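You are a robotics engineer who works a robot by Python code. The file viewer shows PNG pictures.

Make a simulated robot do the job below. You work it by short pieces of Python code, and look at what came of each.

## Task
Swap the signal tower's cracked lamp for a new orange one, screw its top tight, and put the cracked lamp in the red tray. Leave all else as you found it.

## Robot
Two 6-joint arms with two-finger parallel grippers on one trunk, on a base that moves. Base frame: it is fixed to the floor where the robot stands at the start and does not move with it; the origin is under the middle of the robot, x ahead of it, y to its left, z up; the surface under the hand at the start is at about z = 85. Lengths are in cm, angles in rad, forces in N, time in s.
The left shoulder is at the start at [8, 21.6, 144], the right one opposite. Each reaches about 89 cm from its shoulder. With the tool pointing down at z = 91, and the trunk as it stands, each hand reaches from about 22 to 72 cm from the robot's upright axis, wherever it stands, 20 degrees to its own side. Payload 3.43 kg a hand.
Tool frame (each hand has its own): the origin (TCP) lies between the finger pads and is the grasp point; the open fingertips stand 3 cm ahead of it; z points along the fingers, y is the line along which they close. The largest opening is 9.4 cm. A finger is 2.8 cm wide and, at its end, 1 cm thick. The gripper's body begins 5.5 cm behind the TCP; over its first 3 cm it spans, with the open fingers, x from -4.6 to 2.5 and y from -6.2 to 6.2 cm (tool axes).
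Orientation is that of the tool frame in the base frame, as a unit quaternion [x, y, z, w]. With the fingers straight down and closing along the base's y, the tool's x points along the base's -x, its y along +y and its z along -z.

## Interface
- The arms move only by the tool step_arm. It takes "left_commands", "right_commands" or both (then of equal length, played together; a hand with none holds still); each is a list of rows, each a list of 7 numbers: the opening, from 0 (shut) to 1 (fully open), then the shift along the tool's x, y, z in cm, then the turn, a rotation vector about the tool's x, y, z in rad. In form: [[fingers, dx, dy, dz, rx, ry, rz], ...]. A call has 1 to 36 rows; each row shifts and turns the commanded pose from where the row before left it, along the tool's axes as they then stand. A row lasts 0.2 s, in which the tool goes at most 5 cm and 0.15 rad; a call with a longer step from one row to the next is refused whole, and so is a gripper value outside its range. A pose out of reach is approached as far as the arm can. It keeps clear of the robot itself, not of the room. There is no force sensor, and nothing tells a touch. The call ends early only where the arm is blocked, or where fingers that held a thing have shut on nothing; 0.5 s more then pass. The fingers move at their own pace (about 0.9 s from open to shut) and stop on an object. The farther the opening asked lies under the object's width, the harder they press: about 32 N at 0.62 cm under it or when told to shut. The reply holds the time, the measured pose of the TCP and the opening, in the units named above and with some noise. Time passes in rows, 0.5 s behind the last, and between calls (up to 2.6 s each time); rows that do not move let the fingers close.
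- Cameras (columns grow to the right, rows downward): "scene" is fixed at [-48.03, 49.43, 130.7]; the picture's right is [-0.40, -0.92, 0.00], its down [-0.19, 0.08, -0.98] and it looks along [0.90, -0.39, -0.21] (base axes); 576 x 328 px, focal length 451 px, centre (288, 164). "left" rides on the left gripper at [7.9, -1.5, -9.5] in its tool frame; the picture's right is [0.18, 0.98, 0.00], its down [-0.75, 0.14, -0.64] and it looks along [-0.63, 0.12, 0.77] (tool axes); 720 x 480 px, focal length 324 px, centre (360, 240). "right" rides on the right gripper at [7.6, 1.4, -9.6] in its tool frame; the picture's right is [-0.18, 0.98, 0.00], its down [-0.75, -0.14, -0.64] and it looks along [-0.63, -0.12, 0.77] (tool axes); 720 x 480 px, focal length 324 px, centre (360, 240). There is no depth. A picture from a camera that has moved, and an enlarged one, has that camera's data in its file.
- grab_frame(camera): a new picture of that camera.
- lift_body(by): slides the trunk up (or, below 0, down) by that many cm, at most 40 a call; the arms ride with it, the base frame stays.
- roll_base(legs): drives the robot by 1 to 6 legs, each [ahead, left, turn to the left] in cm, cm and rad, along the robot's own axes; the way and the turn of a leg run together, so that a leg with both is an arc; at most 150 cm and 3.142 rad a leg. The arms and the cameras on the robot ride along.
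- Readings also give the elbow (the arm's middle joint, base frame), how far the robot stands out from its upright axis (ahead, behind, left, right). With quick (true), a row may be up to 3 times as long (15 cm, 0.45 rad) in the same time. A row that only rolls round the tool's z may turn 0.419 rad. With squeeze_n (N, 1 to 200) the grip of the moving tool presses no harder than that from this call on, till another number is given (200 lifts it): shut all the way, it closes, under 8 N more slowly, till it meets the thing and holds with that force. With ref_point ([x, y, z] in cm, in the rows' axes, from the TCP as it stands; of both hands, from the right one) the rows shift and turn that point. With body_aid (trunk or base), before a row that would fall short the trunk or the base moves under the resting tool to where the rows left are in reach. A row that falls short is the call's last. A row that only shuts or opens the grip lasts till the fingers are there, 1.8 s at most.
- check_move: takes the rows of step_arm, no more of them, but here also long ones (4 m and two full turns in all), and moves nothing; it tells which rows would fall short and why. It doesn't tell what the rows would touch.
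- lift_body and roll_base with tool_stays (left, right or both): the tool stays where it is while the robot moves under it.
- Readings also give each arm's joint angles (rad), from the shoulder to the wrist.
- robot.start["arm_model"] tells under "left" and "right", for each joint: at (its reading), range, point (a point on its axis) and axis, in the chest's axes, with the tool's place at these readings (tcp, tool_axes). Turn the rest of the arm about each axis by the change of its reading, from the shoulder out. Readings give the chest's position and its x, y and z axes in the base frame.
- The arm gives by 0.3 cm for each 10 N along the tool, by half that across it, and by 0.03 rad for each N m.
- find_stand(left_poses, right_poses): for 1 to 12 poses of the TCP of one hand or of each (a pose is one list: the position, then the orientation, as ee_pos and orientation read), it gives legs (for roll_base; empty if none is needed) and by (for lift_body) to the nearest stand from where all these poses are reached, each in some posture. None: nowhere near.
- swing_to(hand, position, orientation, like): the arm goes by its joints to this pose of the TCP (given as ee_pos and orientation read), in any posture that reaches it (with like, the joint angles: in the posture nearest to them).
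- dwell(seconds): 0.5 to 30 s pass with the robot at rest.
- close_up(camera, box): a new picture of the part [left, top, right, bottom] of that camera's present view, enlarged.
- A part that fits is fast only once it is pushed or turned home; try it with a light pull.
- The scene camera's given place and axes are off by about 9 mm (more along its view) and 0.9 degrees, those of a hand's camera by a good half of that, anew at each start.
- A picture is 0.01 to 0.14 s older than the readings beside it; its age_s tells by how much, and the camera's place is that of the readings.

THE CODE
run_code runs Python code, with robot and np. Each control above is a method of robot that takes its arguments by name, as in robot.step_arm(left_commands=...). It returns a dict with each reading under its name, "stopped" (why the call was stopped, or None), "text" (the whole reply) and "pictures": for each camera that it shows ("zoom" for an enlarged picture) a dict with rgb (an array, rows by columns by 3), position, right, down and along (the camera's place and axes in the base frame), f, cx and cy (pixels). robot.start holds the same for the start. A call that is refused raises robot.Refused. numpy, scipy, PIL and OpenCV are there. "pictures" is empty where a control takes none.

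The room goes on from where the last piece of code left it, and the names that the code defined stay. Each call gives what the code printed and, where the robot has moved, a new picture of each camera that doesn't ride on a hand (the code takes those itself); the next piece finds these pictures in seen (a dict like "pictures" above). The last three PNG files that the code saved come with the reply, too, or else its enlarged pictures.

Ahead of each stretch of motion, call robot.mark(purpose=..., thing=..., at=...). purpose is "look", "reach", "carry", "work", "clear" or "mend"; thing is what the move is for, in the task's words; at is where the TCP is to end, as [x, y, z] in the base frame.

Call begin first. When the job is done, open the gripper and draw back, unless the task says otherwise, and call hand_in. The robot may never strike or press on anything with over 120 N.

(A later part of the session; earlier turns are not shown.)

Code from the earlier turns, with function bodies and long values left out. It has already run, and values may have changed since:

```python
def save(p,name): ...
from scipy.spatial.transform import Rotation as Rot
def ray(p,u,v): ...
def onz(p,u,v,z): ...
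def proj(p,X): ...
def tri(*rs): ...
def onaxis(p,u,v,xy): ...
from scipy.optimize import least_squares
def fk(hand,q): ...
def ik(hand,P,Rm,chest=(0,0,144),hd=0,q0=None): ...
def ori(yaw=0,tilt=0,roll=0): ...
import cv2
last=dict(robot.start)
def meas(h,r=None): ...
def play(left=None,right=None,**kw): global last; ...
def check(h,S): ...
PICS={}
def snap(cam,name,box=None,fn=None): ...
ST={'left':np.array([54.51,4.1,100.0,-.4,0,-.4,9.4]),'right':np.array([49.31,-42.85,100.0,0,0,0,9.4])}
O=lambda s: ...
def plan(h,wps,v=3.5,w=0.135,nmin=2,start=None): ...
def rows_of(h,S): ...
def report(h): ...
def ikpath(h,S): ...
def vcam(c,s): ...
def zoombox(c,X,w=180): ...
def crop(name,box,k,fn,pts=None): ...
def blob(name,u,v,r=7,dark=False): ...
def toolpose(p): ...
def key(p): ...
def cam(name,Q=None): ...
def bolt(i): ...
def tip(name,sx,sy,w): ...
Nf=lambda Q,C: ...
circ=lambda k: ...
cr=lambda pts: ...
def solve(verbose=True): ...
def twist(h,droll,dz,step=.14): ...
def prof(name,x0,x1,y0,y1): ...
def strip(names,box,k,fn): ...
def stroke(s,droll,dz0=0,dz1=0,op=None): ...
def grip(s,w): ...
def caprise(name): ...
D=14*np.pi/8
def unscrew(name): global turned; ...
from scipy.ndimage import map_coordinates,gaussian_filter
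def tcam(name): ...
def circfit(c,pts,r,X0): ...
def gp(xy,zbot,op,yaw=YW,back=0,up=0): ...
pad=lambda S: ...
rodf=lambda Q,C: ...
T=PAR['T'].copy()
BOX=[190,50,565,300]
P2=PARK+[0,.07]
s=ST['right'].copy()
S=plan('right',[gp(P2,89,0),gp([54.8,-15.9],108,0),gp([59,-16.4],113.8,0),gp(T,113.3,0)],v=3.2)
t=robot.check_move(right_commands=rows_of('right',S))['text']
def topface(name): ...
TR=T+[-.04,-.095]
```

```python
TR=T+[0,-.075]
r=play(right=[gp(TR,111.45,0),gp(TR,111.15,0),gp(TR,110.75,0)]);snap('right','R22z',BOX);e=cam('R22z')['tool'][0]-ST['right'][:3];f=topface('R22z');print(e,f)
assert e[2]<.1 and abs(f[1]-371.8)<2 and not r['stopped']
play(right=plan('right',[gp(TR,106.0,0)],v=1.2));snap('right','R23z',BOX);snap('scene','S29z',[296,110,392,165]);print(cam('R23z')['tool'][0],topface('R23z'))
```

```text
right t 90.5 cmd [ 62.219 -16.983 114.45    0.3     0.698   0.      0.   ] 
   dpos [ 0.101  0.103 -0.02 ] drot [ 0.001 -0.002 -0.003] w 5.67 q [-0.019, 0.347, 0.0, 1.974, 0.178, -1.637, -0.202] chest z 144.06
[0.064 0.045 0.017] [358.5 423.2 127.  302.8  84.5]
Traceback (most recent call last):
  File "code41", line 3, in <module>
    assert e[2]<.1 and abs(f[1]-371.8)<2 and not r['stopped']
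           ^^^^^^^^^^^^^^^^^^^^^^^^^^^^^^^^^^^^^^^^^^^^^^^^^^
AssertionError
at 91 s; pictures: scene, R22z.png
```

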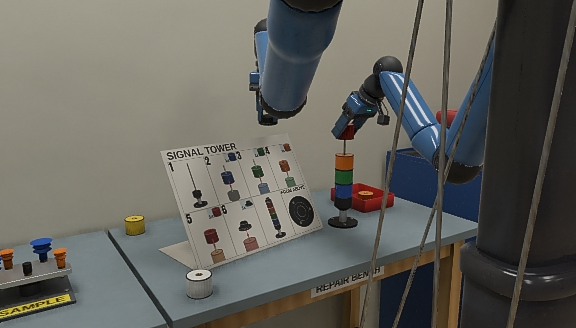

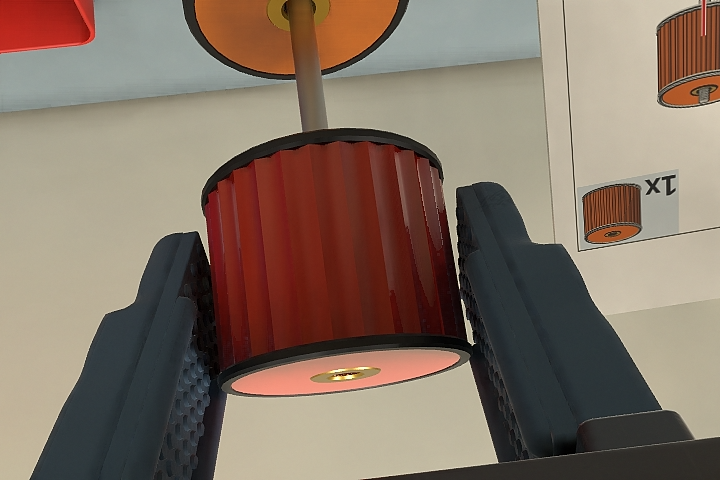

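```python
play(right=plan('right',[gp(TR+[-.03,0],105.97,0)],v=1.2));snap('right','R23z',BOX);snap('scene','S29z',[296,110,392,165]);print(cam('R23z')['tool'][0])
snap('left','L12z',[250,100,460,240]);
```

```text
right t 92.5 cmd [ 62.189 -16.983 109.67    0.3     0.698   0.      0.   ] 
   dpos [-0.049 -0.157 -0.18 ] drot [ 0.001 -0.002 -0.003] w 5.67 q [-0.017, 0.272, 0.0, 1.908, 0.18, -1.501, -0.229] chest z 144.05
[ 62.151 -17.129 109.545]
at 93 s; pictures: scene, R23z.png, S29z.png, L12z.png
```

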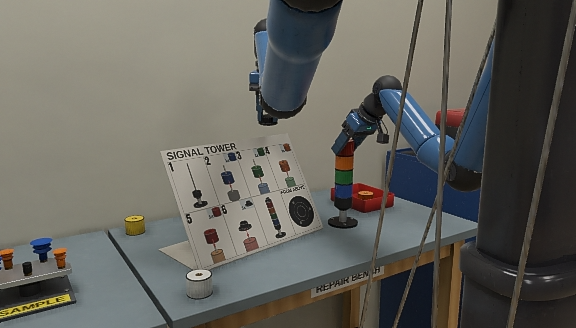

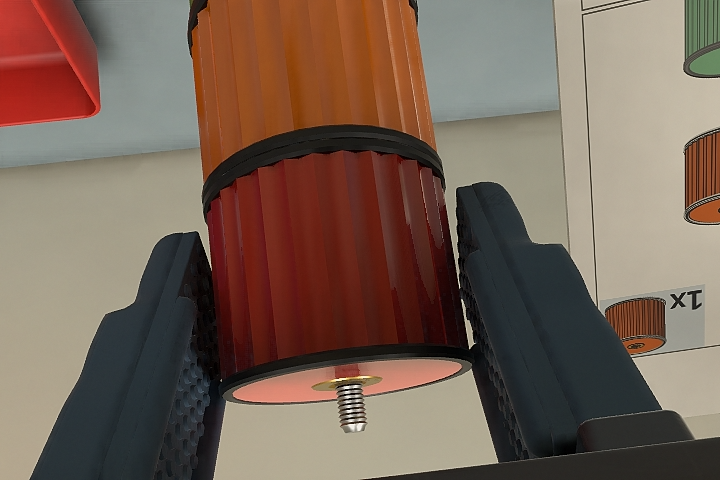

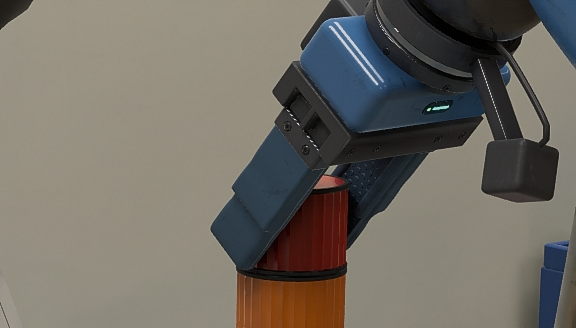

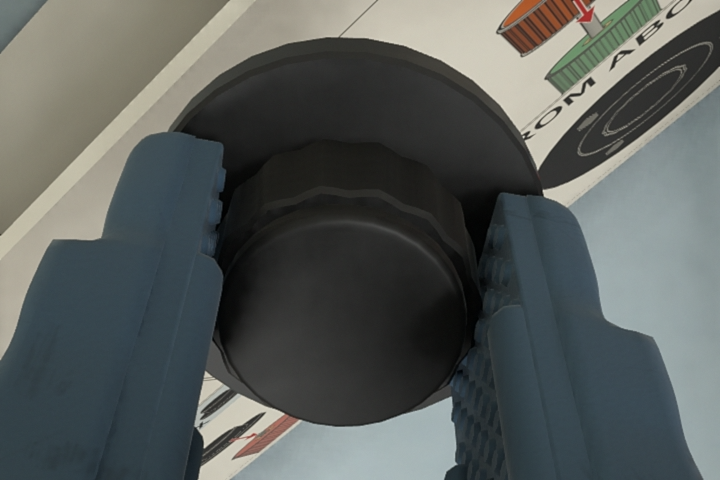

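```python
SR=plan('right',[gp(T,106.3,7.6,back=4),gp(T,109.5,9.4,yaw=.65,back=16)],v=3,start=grip(ST['right'],7.5)[0])
robot.mark(purpose='clear',thing="red lamp",at=list(SR[-1,:3]))
play(right=grip(ST['right'],7.5))
TL=np.array([63.19,-16.56])
SL=plan('left',[[64.4,-13.3,118.3,-.56,.03,-2.85,0],[*TL,116.1,-.61,0,-2.85,0]],v=2.3)
SL=np.vstack([[ST['left']]*2,SL]);n=max(len(SL),len(SR));SL,SR=pad(SL),pad(SR)
t=robot.check_move(left_commands=rows_of('left',SL),right_commands=rows_of('right',SR))['text'];print(t);assert 'every row' in t
robot.mark(purpose='carry',thing="signal tower's top",at=[*TL,114.3])
play(left=SL,right=SR)
RB=zoombox('right',[*T,111.5],120)
snap('right','R24z',RB);snap('scene','S30z',[296,110,392,165]);snap('left','L13z',[250,80,460,220]);print(cam('L13z')['tool'])
```

```text
right t 93.5 cmd [ 62.189 -16.983 109.67    0.3     0.698   0.      7.5  ] 
   dpos [ 0.051  0.003 -0.03 ] drot [-0.001  0.001 -0.005] w 7.49 q [-0.017, 0.272, 0.0, 1.911, 0.18, -1.504, -0.229] chest z 144.06
every row is in reach
left t 97.1 cmd [ 63.19 -16.56 116.1   -0.61  -0.    -2.85   0.  ] 
   dpos [-0.14  0.07  0.12] drot [-0.001 -0.002 -0.002] w 3.26 q [-0.604, 1.19, 0.0, 0.579, 0.0, -1.768, 2.841] chest z 144.06
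right t 97.1 cmd [ 49.641 -26.9   113.2     0.65    0.698   0.      9.4  ] 
   dpos [-0.221  0.11  -0.07 ] drot [-0.002 -0.002 -0.006] w 9.16 q [0.401, 0.145, 0.0, 2.227, 0.63, -1.902, -0.693] chest z 144.06
(array([ 63.066, -16.529, 116.141]), array([[ 0.62 , -0.785,  0.001],
       [-0.785, -0.62 , -0.001],
       [ 0.001, -0.   , -1.   ]]))
at 97 s; pictures: scene, R24z.png, S30z.png, L13z.png
```

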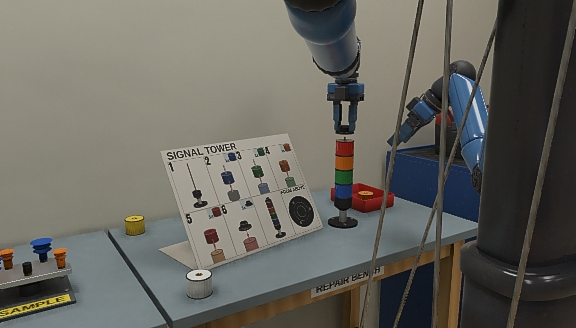

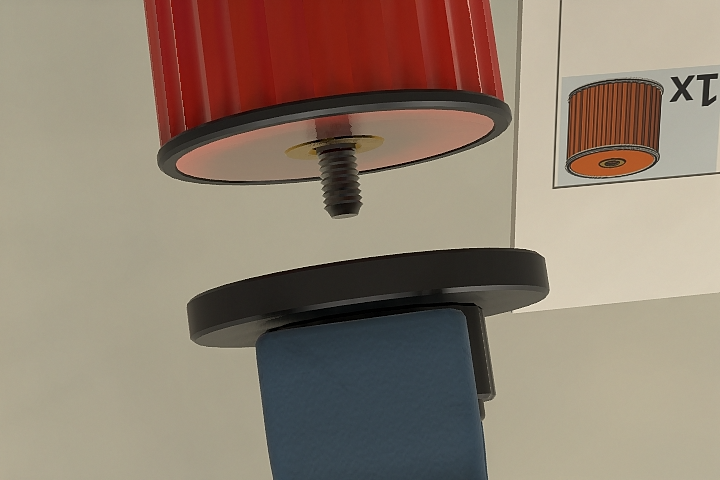

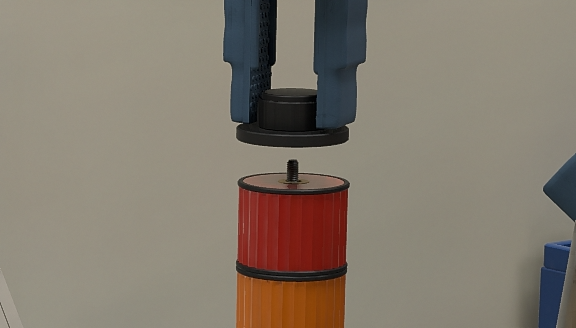

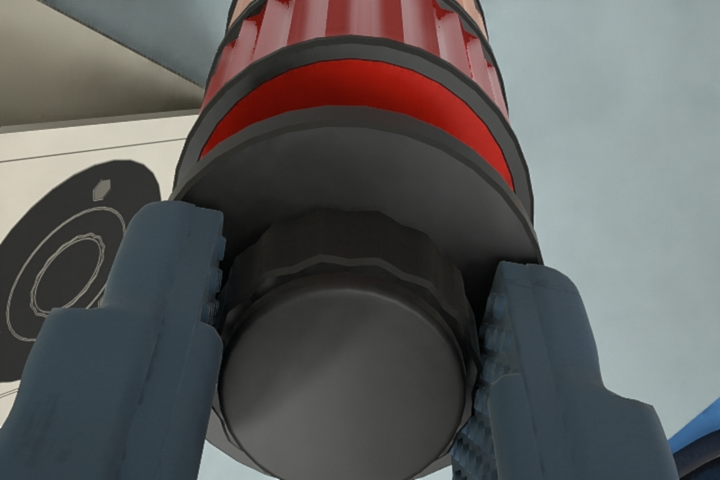

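```python
s=ST['left'].copy();s[:3]+=[.08,-.09,-.7]
play(left=plan('left',[s],v=.6))
snap('right','R25z',RB);snap('scene','S31z',[296,110,392,165]);snap('left','L14z',[250,80,460,220],fn='x.jpg');print(cam('L14z')['tool'])
```

```text
left t 98.0 cmd [ 63.27 -16.65 115.4   -0.61  -0.    -2.85   0.  ] 
   dpos [ 0.07 -0.02 -0.02] drot [-0.001 -0.002 -0.002] w 3.26 q [-0.606, 1.204, 0.0, 0.525, 0.0, -1.728, 2.843] chest z 144.06
(array([ 63.245, -16.666, 115.338]), array([[ 0.62 , -0.784,  0.001],
       [-0.784, -0.62 ,  0.   ],
       [ 0.   , -0.001, -1.   ]]))
at 98 s; pictures: scene, R25z.png, S31z.png
```

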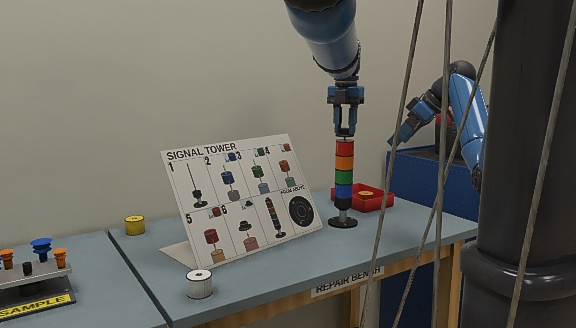

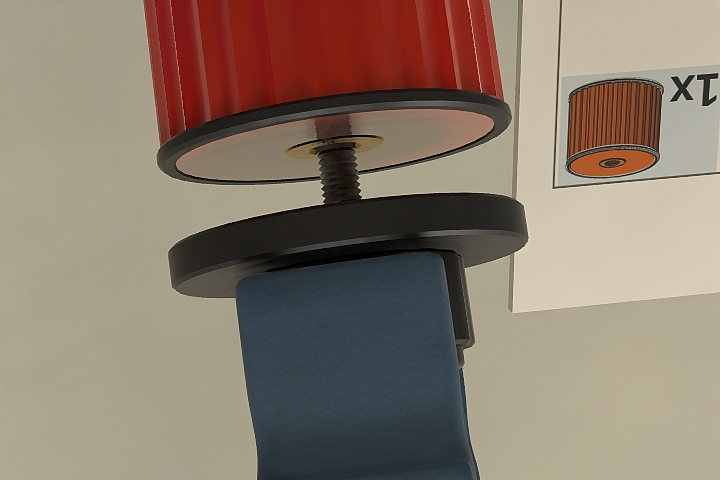

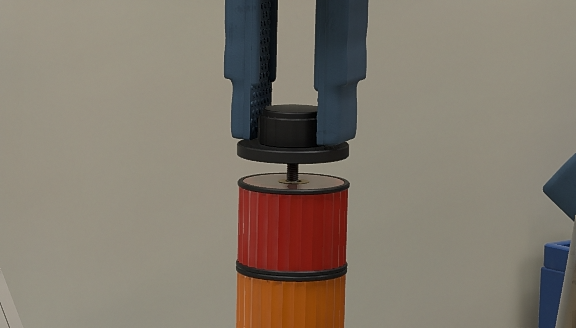

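```python
s=ST['left'].copy();s[2]=114.27
play(left=plan('left',[s],v=.45))
rise=lambda n:(caprise('S4z')-caprise(n))*.0486
snap('right','R26z',RB);snap('scene','S32z',[296,110,392,165]);snap('left','L15z',[250,100,460,240]);print(cam('L15z')['tool'],rise('S32z'))
```

```text
left t 99.1 cmd [ 63.27 -16.65 114.27  -0.61  -0.    -2.85   0.  ] 
   dpos [-0.05  0.21  0.15] drot [-0.    -0.    -0.002] w 3.26 q [-0.604, 1.216, 0.0, 0.469, 0.0, -1.686, 2.843] chest z 144.08
(array([ 63.167, -16.588, 114.372]), array([[ 0.62 , -0.785, -0.   ],
       [-0.785, -0.62 ,  0.001],
       [-0.001, -0.   , -1.   ]])) 0.2976070185430997
at 99 s; pictures: scene, R26z.png, S32z.png, L15z.png
```

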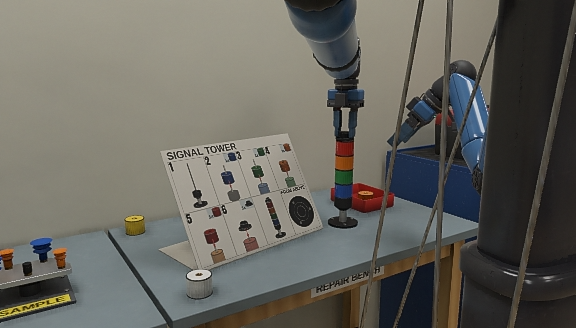

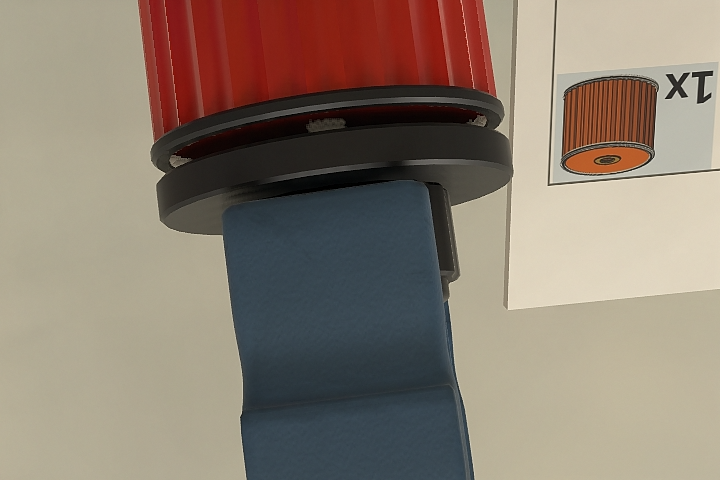

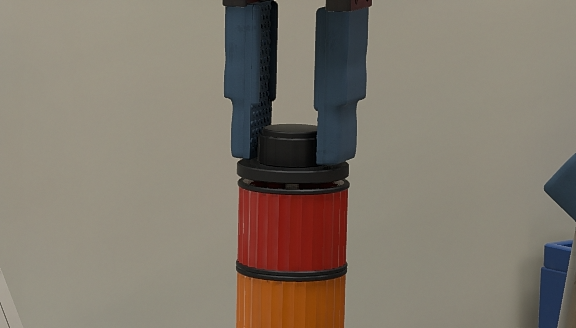

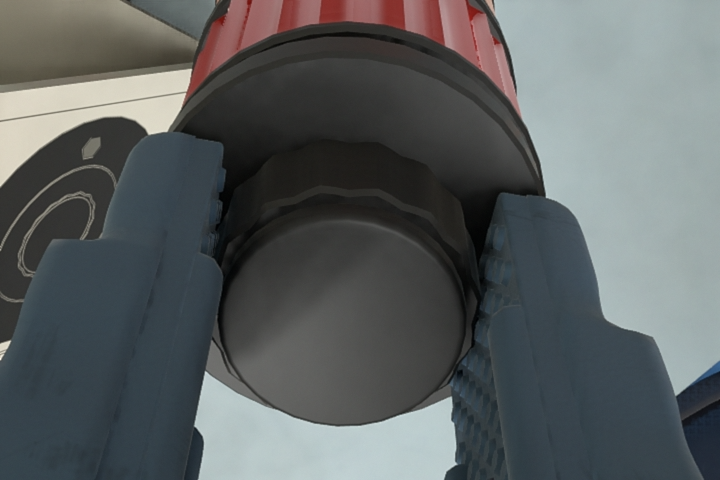

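```python
robot.mark(purpose='work',thing="signal tower's top",at=[*TL,114.0])
S=list(twist('left',.42,-.02));S+=stroke(S[-1],D-.42,-.05,0)
play(left=S);screwed=D
snap('scene','S33z',[296,110,392,165]);snap('left','L16z',[250,100,460,240]);print(cam('L16z')['tool'][0],rise('S33z'))
```

```text
left t 102.9 cmd [ 63.27  -16.65  114.2    -0.61   -0.      2.648   0.   ] 
   dpos [0.01 0.1  0.09] drot [0.002 0.002 0.   ] w 3.26 q [-0.604, 1.211, 0.0, 0.478, 0.0, -1.691, -2.653] chest z 144.05
[ 63.274 -16.602 114.27 ] 0.2087325713686519
at 103 s; pictures: scene, S33z.png, L16z.png
```

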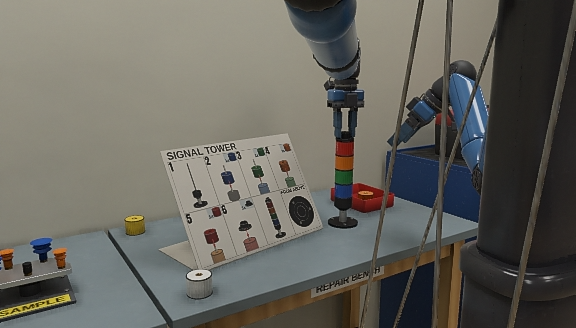

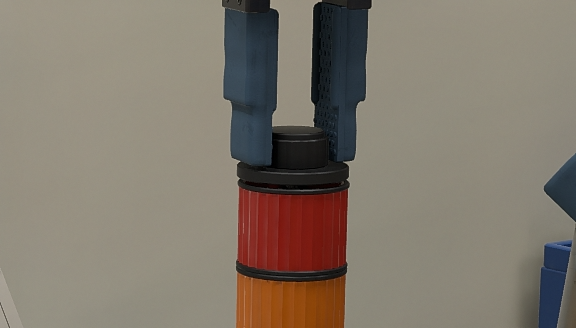

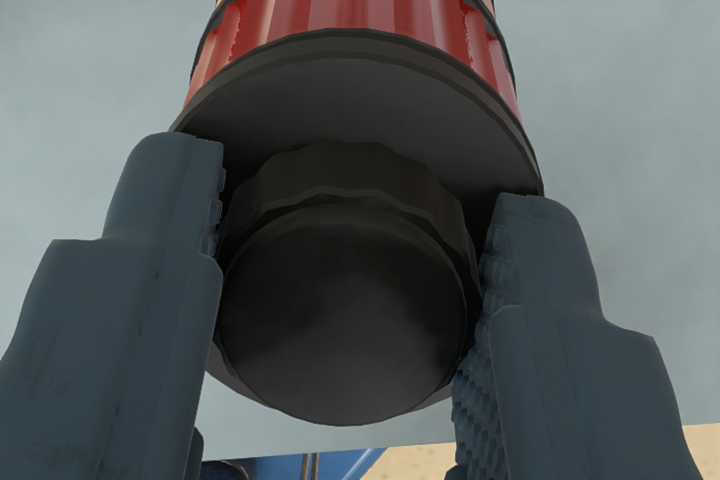

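```python
def screw(name,d=D,dz=0):
    global screwed
    S=grip(ST['left'],4.5);S+=stroke(S[-1],-D,dz1=dz);S+=grip(S[-1],0);S+=stroke(S[-1],d,-.045*d/D,-.045*d/D)
    r=play(left=S);screwed+=d
    snap('scene','S'+name,[296,110,392,165]);snap('left','L'+name,[250,100,460,240]);print('turns',screwed/2/np.pi,'rise',rise('S'+name),cam('L'+name)['tool'][0])
    return r
screw('34z',dz=.03);
```

```text
left t 110.9 cmd [ 63.27  -16.65  114.14   -0.61   -0.      2.648   0.   ] 
   dpos [-0.11  0.   -0.02] drot [0.    0.002 0.002] w 3.31 q [-0.606, 1.206, 0.0, 0.483, 0.0, -1.689, -2.653] chest z 143.92
turns 1.75 rise 0.17971141448842118 [ 63.122 -16.675 114.042]
at 111 s; pictures: scene, S34z.png, L34z.png
```

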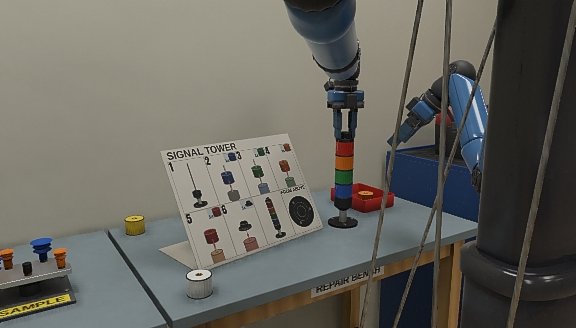

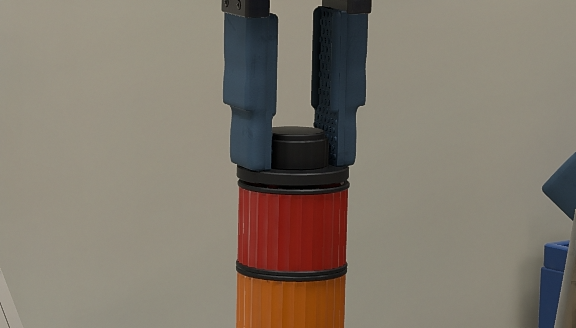

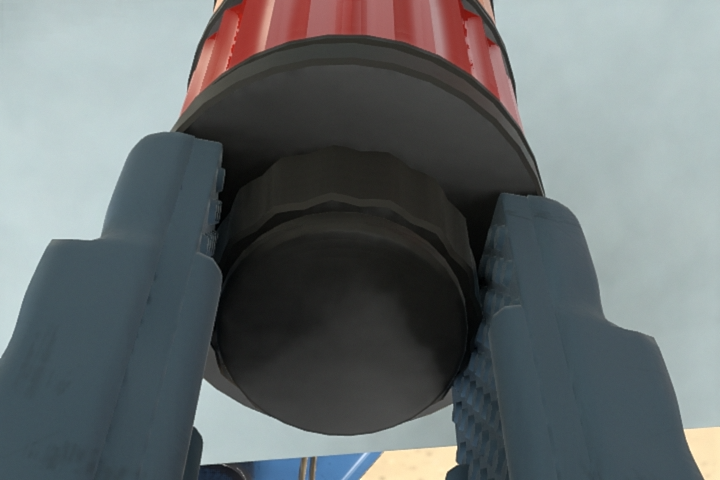

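```python
s=ST['left'].copy();s[2]+=.2
S=[s]+grip(s,5.9);S+=stroke(S[-1],-D,dz0=.05)
play(left=S)
snap('scene','S35z',[296,110,392,165]);snap('left','L35z',[250,100,460,240]);snap('right','R35z',RB);print(cam('L35z')['tool'][0],rise('S35z'))
```

```text
left t 115.1 cmd [ 63.27 -16.65 114.39  -0.61  -0.    -2.85   5.9 ] 
   dpos [-0.07  0.01 -0.32] drot [-0.     0.004  0.004] w 5.92 q [-0.606, 1.211, 0.0, 0.473, 0.003, -1.689, 2.85] chest z 144.0
[ 63.164 -16.709 114.095] 0.17957444356154467
at 115 s; pictures: scene, S35z.png, L35z.png, R35z.png
```

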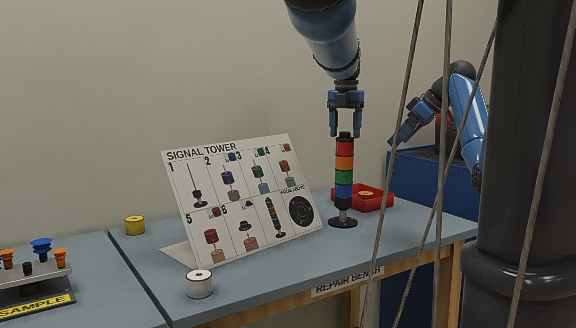

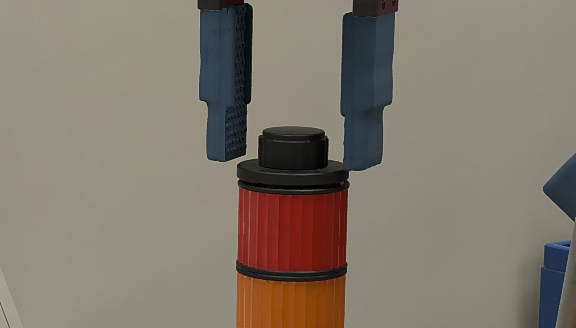

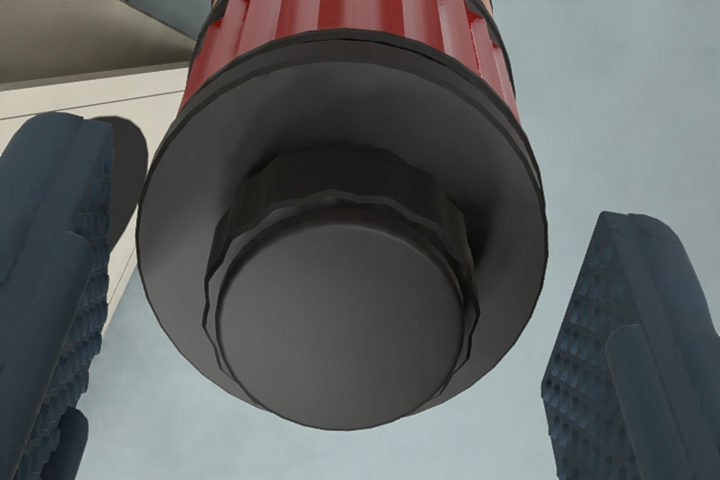

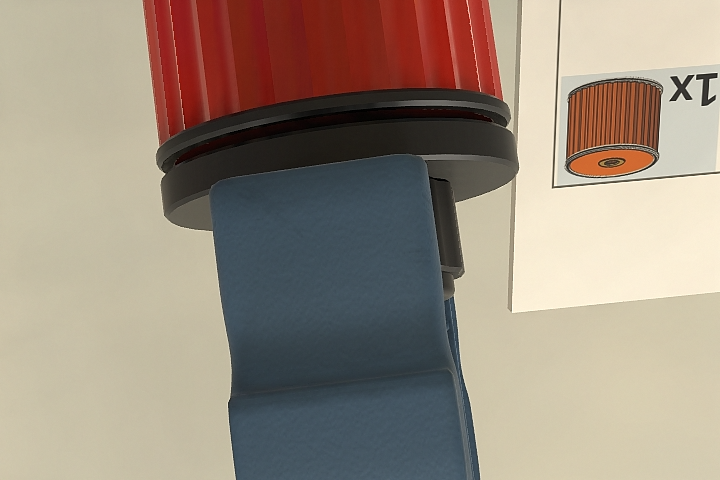

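```python
s=ST['left'].copy();s[2]+=.1;s[1]+=.04;s[6]=5
S=[s]+grip(s,0);S+=stroke(S[-1],5.7,-.045,-.045)
play(left=S)
snap('scene','S36z',[296,110,392,165]);snap('left','L36z',[250,100,460,240]);print(cam('L36z')['tool'][0],rise('S36z'))
```

```text
left t 119.4 cmd [ 63.27 -16.61 114.4   -0.61  -0.     2.85   0.  ] 
   dpos [-0.06  0.01 -0.3 ] drot [-0.    -0.002 -0.001] w 3.28 q [-0.606, 1.197, 0.0, 0.504, 0.0, -1.7, -2.857] chest z 143.99
[ 63.174 -16.688 114.146] 0.0935012224659565
at 119 s; pictures: scene, S36z.png, L36z.png
```

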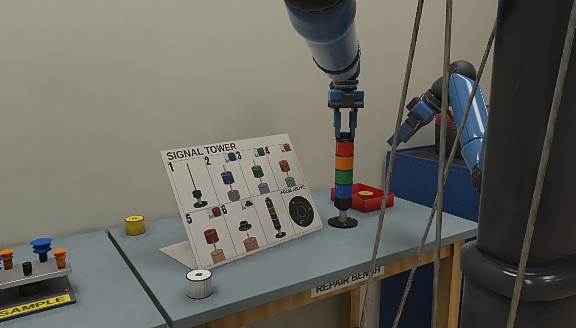

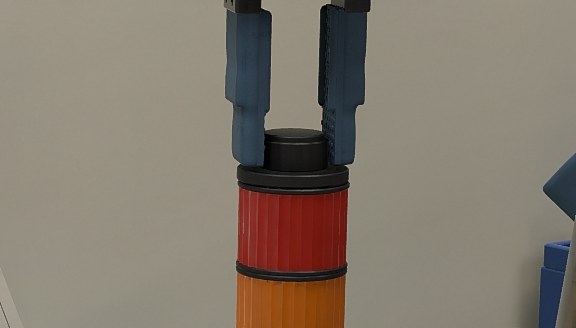

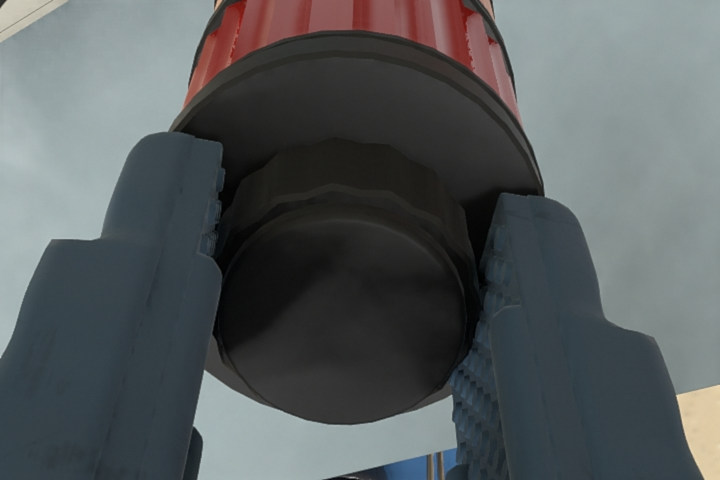

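```python
S=grip(ST['left'],5.9);S+=stroke(S[-1],-D-.05);S+=grip(S[-1],0);S+=stroke(S[-1],4.7,-.04,-.04)
for i in range(3):
    s=S[-1].copy();s[5]+=.13;S.append(s)
play(left=S)
snap('scene','S37z',[296,110,392,165]);snap('left','L37z',[250,100,460,240]);snap('right','R37z',RB);print(cam('L37z')['tool'][0],rise('S37z'))
```

```text
left t 127.7 cmd [ 63.27  -16.61  114.32   -0.61   -0.      2.392   0.   ] 
   dpos [-0.01  0.08 -0.22] drot [ 0.    -0.002 -0.001] w 3.28 q [-0.604, 1.199, 0.0, 0.499, 0.002, -1.698, -2.4] chest z 144.0
[ 63.291 -16.606 114.042] 0.006060125815465937
at 128 s; pictures: scene, S37z.png, L37z.png, R37z.png
```

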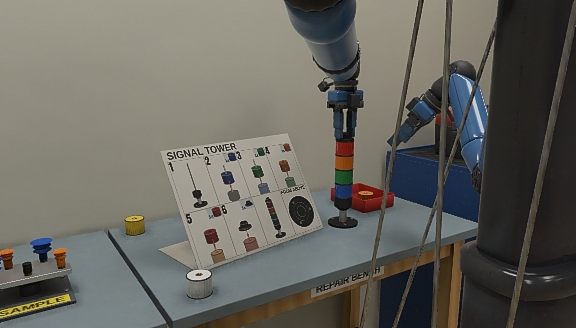

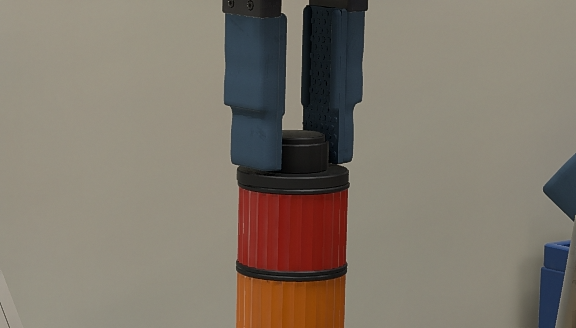

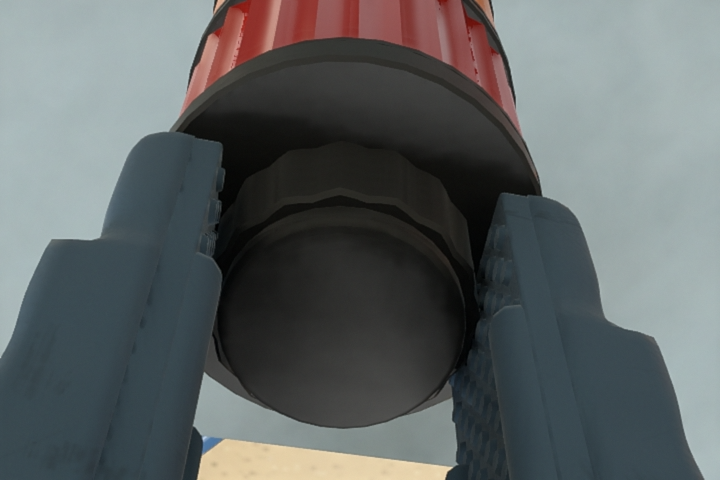

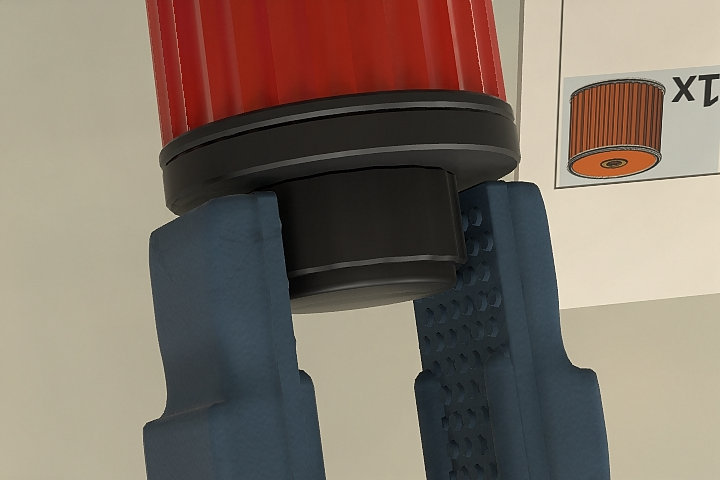

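```python
play(left=twist('left',.46,0,step=.1))
snap('scene','S38z',[296,110,392,165],fn='x.jpg');snap('left','L38z',[250,100,460,240]);snap('right','R38z',RB);print(cam('L38z')['tool'][0],rise('S38z'))
print(Rot.from_matrix(cam('L38z')['tool'][1]@O(ST['left']).T).as_rotvec())
```

```text
left t 129.1 cmd [ 63.27  -16.61  114.32   -0.61   -0.      2.852   0.   ] 
   dpos [-0.02  0.04 -0.22] drot [-0.    -0.     0.007] w 3.28 q [-0.604, 1.199, 0.0, 0.497, 0.0, -1.696, -2.85] chest z 143.91
[ 63.199 -16.647 113.996] 0.002106601049970118
[0.    0.    0.009]
at 129 s; pictures: scene, L38z.png, R38z.png
```

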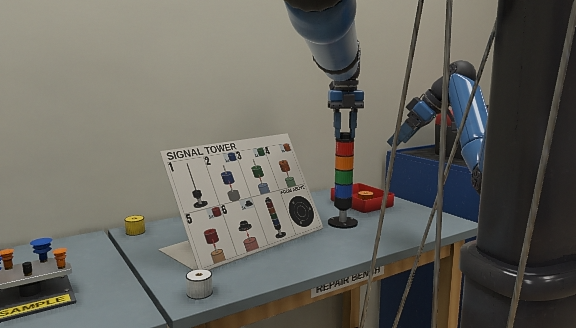

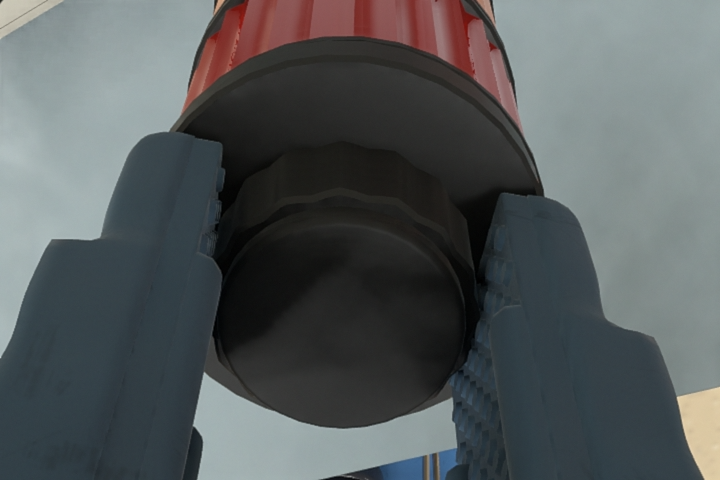

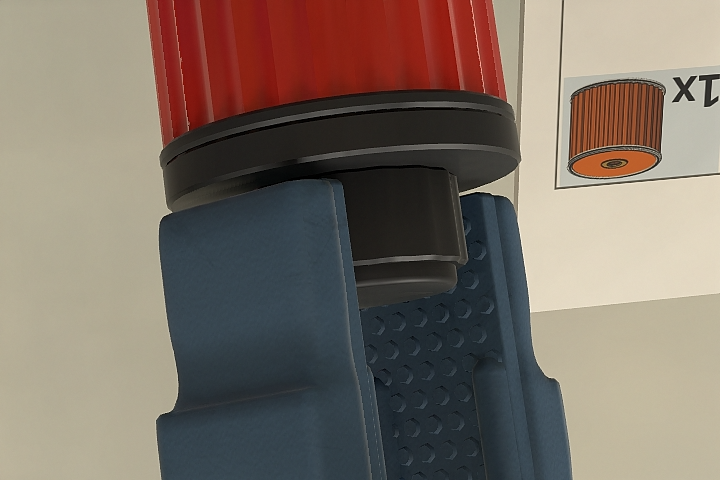

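```python
S=grip(ST['left'],5.9);S+=stroke(S[-1],-1.2);S+=grip(S[-1],0)
for i in range(3):
    s=S[-1].copy();s[5]+=.07;S.append(s)
play(left=S)
snap('scene','S39z',[296,110,392,165]);snap('left','L39z',[250,100,460,240]);print(cam('L39z')['tool'][0],rise('S39z'))
print(Rot.from_matrix(cam('L39z')['tool'][1]@O(ST['left']).T).as_rotvec())
```

```text
left t 132.9 cmd [ 63.27  -16.61  114.32   -0.61   -0.      1.862   0.   ] 
   dpos [-0.02  0.01 -0.02] drot [0.001 0.003 0.01 ] w 3.28 q [-0.606, 1.208, 0.0, 0.482, 0.002, -1.693, -1.859] chest z 143.92
[ 63.247 -16.65  114.216] -0.00363377797147358
[0.    0.003 0.01 ]
at 133 s; pictures: scene, S39z.png, L39z.png
```

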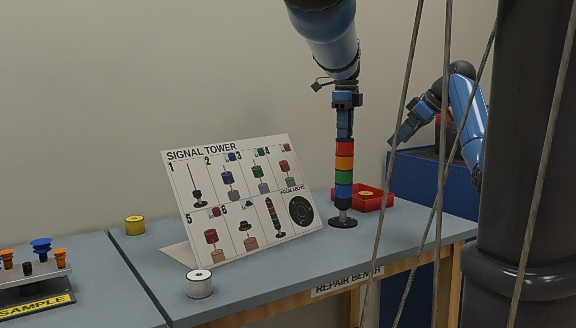

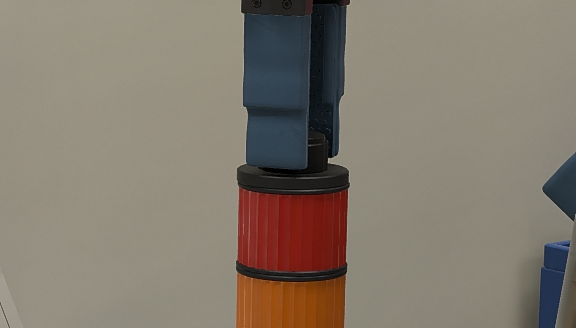

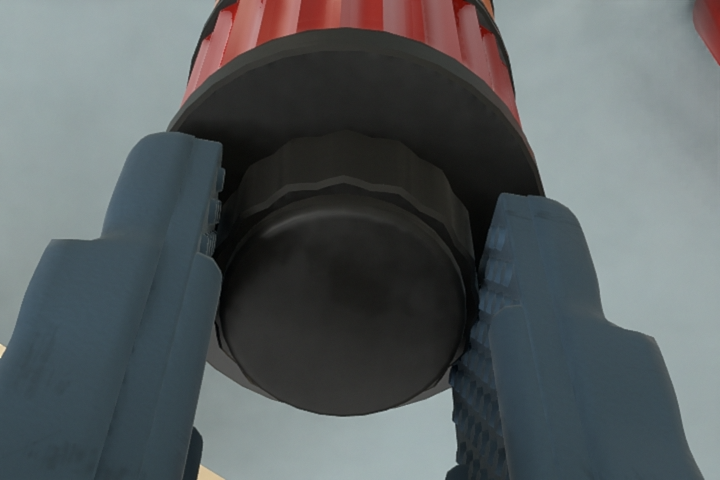

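```python
play(left=twist('left',.21,0,step=.071))
snap('scene','S40z',[296,110,392,165],fn='x.jpg');snap('left','L40z',[250,100,460,240]);print(cam('L40z')['tool'][0],rise('S40z'))
print(Rot.from_matrix(cam('L40z')['tool'][1]@O(ST['left']).T).as_rotvec())
strip(['L39z','L40z'],(200,100,490,260),2,'a.png')
```

```text
left t 133.8 cmd [ 63.27  -16.61  114.32   -0.61   -0.      2.072   0.   ] 
   dpos [-0.02  0.01 -0.02] drot [0.002 0.    0.017] w 3.28 q [-0.604, 1.206, 0.0, 0.487, 0.0, -1.696, -2.061] chest z 143.92
[ 63.222 -16.664 114.24 ] -0.005945330062190083
[0.001 0.002 0.018]
at 134 s; pictures: scene, L40z.png, a.png
```

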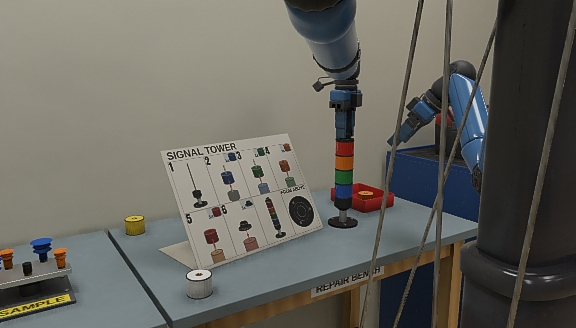

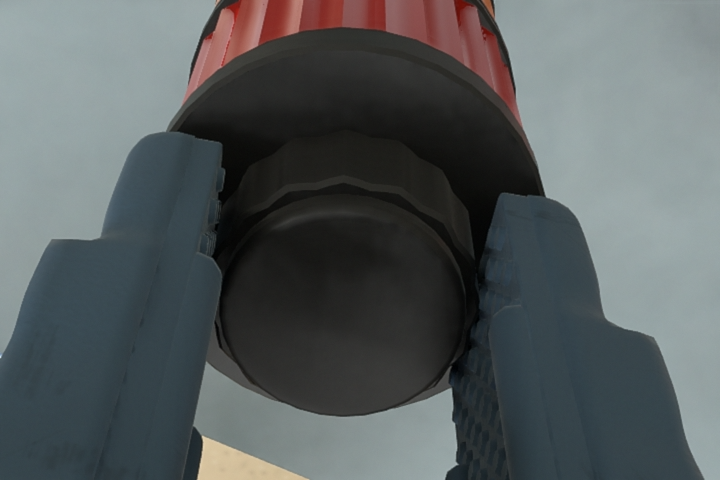

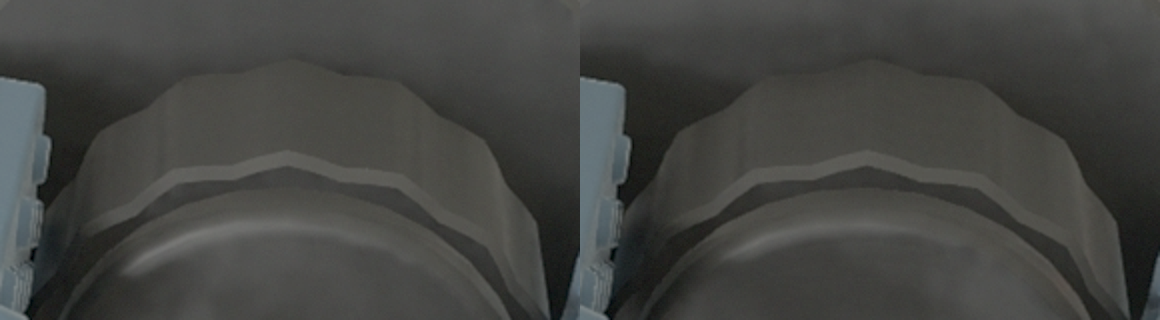

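```python
play(left=twist('left',.15,0,step=.051))
snap('scene','S41z',[296,110,392,165],fn='x.jpg');snap('left','L41z',[250,100,460,240]);print(cam('L41z')['tool'][0],rise('S41z'))
print(Rot.from_matrix(cam('L41z')['tool'][1]@O(ST['left']).T).as_rotvec())
strip(['L40z','L41z'],(200,100,490,260),2,'a.png')
```

```text
left t 134.7 cmd [ 63.27  -16.61  114.32   -0.61   -0.      2.222   0.   ] 
   dpos [-0.04 -0.01 -0.02] drot [0.004 0.003 0.02 ] w 3.29 q [-0.606, 1.21, 0.0, 0.48, 0.0, -1.693, -2.208] chest z 143.92
[ 63.221 -16.688 114.166] -0.00507111672135203
[0.003 0.003 0.021]
at 135 s; pictures: scene, L41z.png, a.png
```

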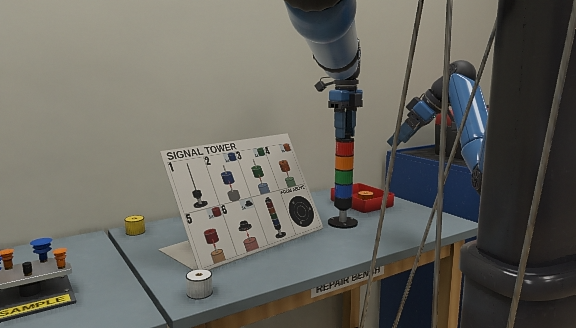

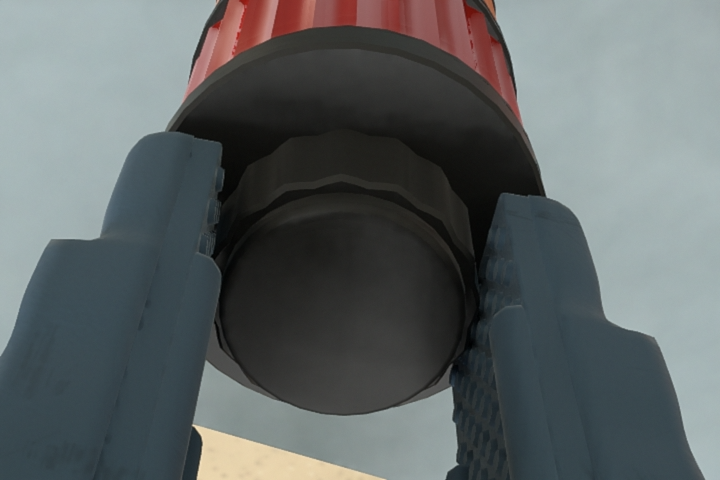

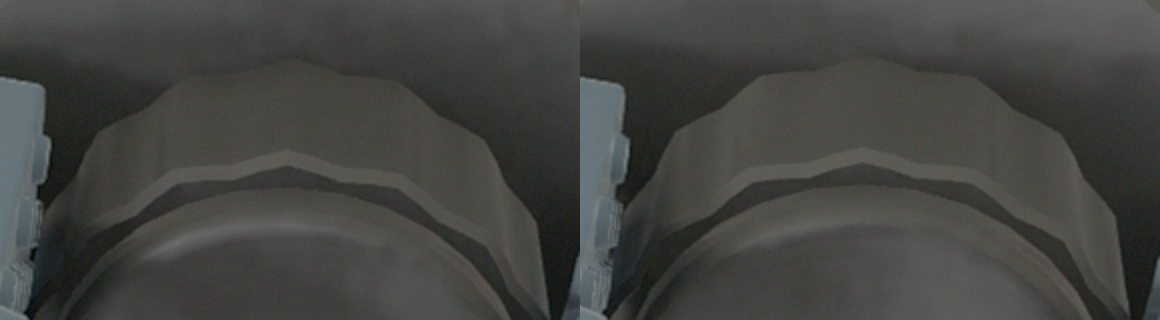

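```python
s=grip(ST['left'],7)[0];ro=s[5]
S=plan('left',[[63.27,-16.5,117.3,-.61,0,ro,8],[63.6,-12,119.8,-.55,.14,ro,9.4],[66,2,122,-.33,.32,ro,9.4]],start=s,v=2.5)
t=robot.check_move(left_commands=rows_of('left',S))['text'];print(t);assert 'every row' in t
robot.mark(purpose='clear',thing="signal tower's top",at=list(S[-1,:3]))
play(left=np.vstack([[s],S]))
snap('scene','F1',[296,126,392,181],fn='x.jpg');snap('scene','F2',[300,120,430,240]);snap('right','F3')
snap('scene','F4',[296,110,392,165],fn='x.jpg');print('cap height against start',rise('F4'))
strip(['Z1','F1'],(210,20,380,290),3,'a.png')
```

```text
every row is in reach
left t 138.2 cmd [ 66.      2.    122.     -0.33    0.32    2.222   9.4  ] 
   dpos [ 0.03 -0.1  -0.2 ] drot [-0.006 -0.001  0.   ] w 9.4 q [-0.323, 0.826, 0.0, 1.506, 0.005, -2.009, -2.224] chest z 143.92
cap height against start 0.00012997632313782787
at 138 s; pictures: scene, F2.png, F3.png, a.png
```

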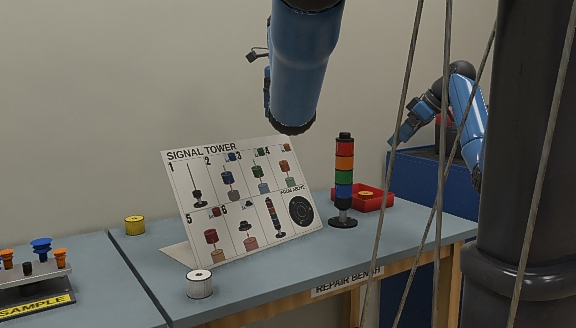

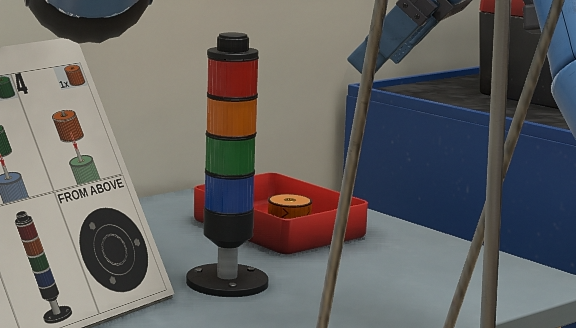

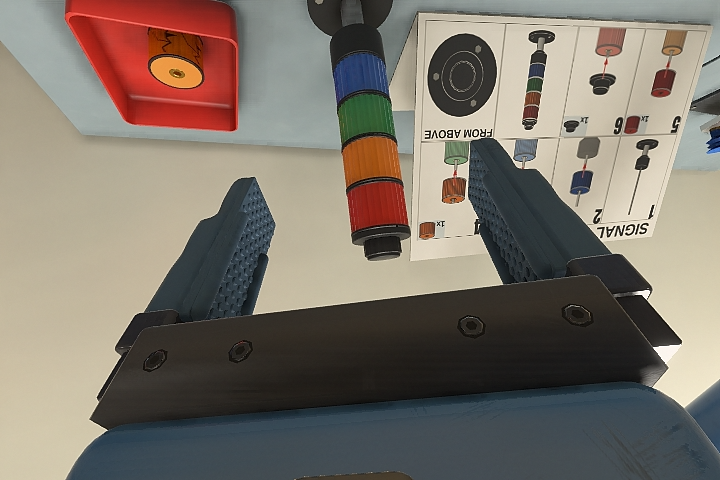

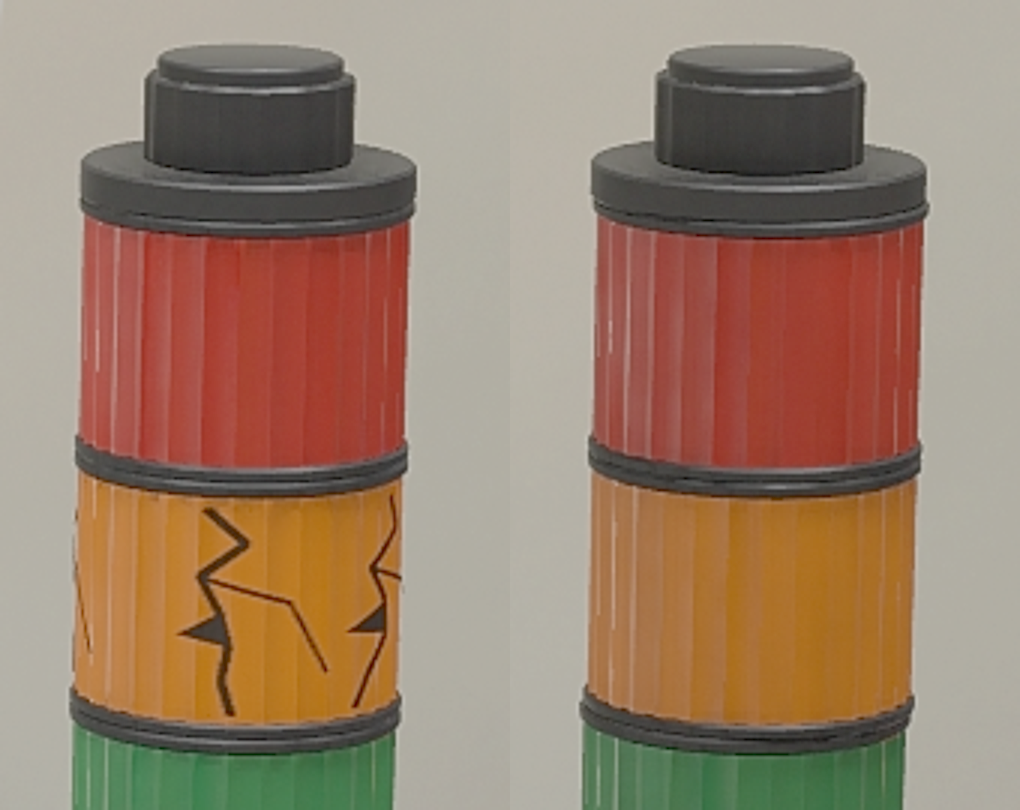

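```python
def vshift(a,b,box):
    A=gaussian_filter(PICS[a]['rgb'].astype(float).mean(2),1.0);B=gaussian_filter(PICS[b]['rgb'].astype(float).mean(2),1.0)
    yy,xx=np.mgrid[box[1]:box[3],box[0]:box[2]];y0=(yy-yy.mean())
    s=least_squares(lambda p:(map_coordinates(B,[yy+p[0],xx],order=3)*p[1]+p[2]-A[yy,xx]).ravel(),[0,1,0]);return round(-s.x[0]*.486,3)
print('start vs end, mm: top',vshift('Z1','F1',(272,30,316,41)),'flange',vshift('Z1','F1',(250,78,335,89)),'lamp rim',vshift('Z1','F1',(265,176,315,190)))
for n in ('S4z','S5z','S36z','S37z','S38z','S39z','S40z','S41z'):
    print(n,'top',vshift('F4',n,(298,125,311,135)),'front edge',vshift('F4',n,(275,177,312,185)),'gap',vshift('F4',n,(270,183,315,193)))
snap('right','F5',RB)
strip(['S4z','S38z','S41z','F4'],(230,120,356,215),3,'a.png')
```

```text
start vs end, mm: top -0.051 flange -0.042 lamp rim -0.029
S4z top 0.052 front edge -0.003 gap 0.027
S5z top -3.962 front edge -0.315 gap 0.14
S36z top 0.939 front edge 0.923 gap 0.06
S37z top -4.353 front edge 0.072 gap 0.111
S38z top 0.076 front edge 0.023 gap 0.047
S39z top 6.332 front edge -0.142 gap 0.026
S40z top -2.57 front edge -0.124 gap 0.001
S41z top -2.356 front edge -0.103 gap -0.007
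at 138 s; pictures: F5.png, a.png
```

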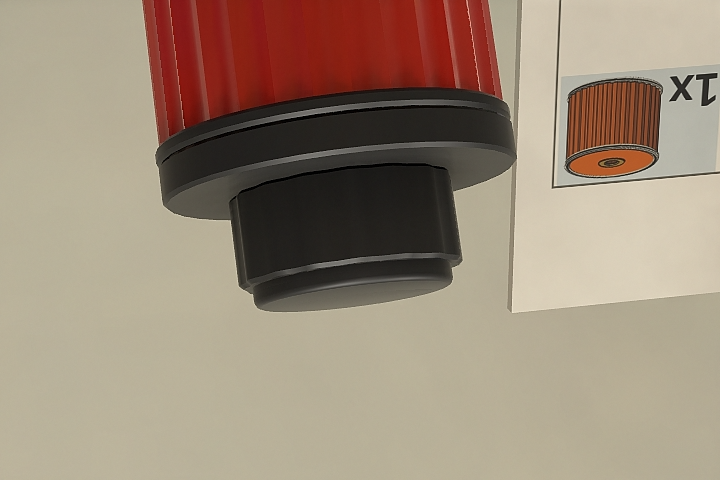

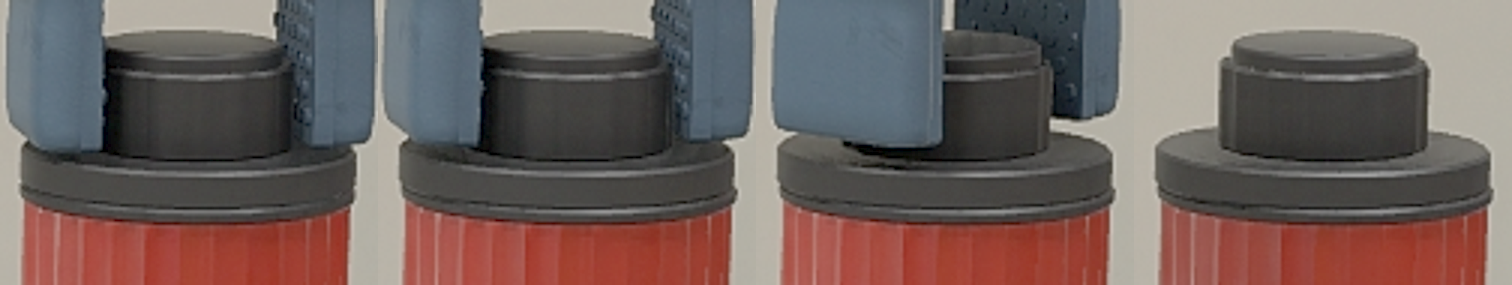

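Request:
hand_in()

```text
Handed in.
```

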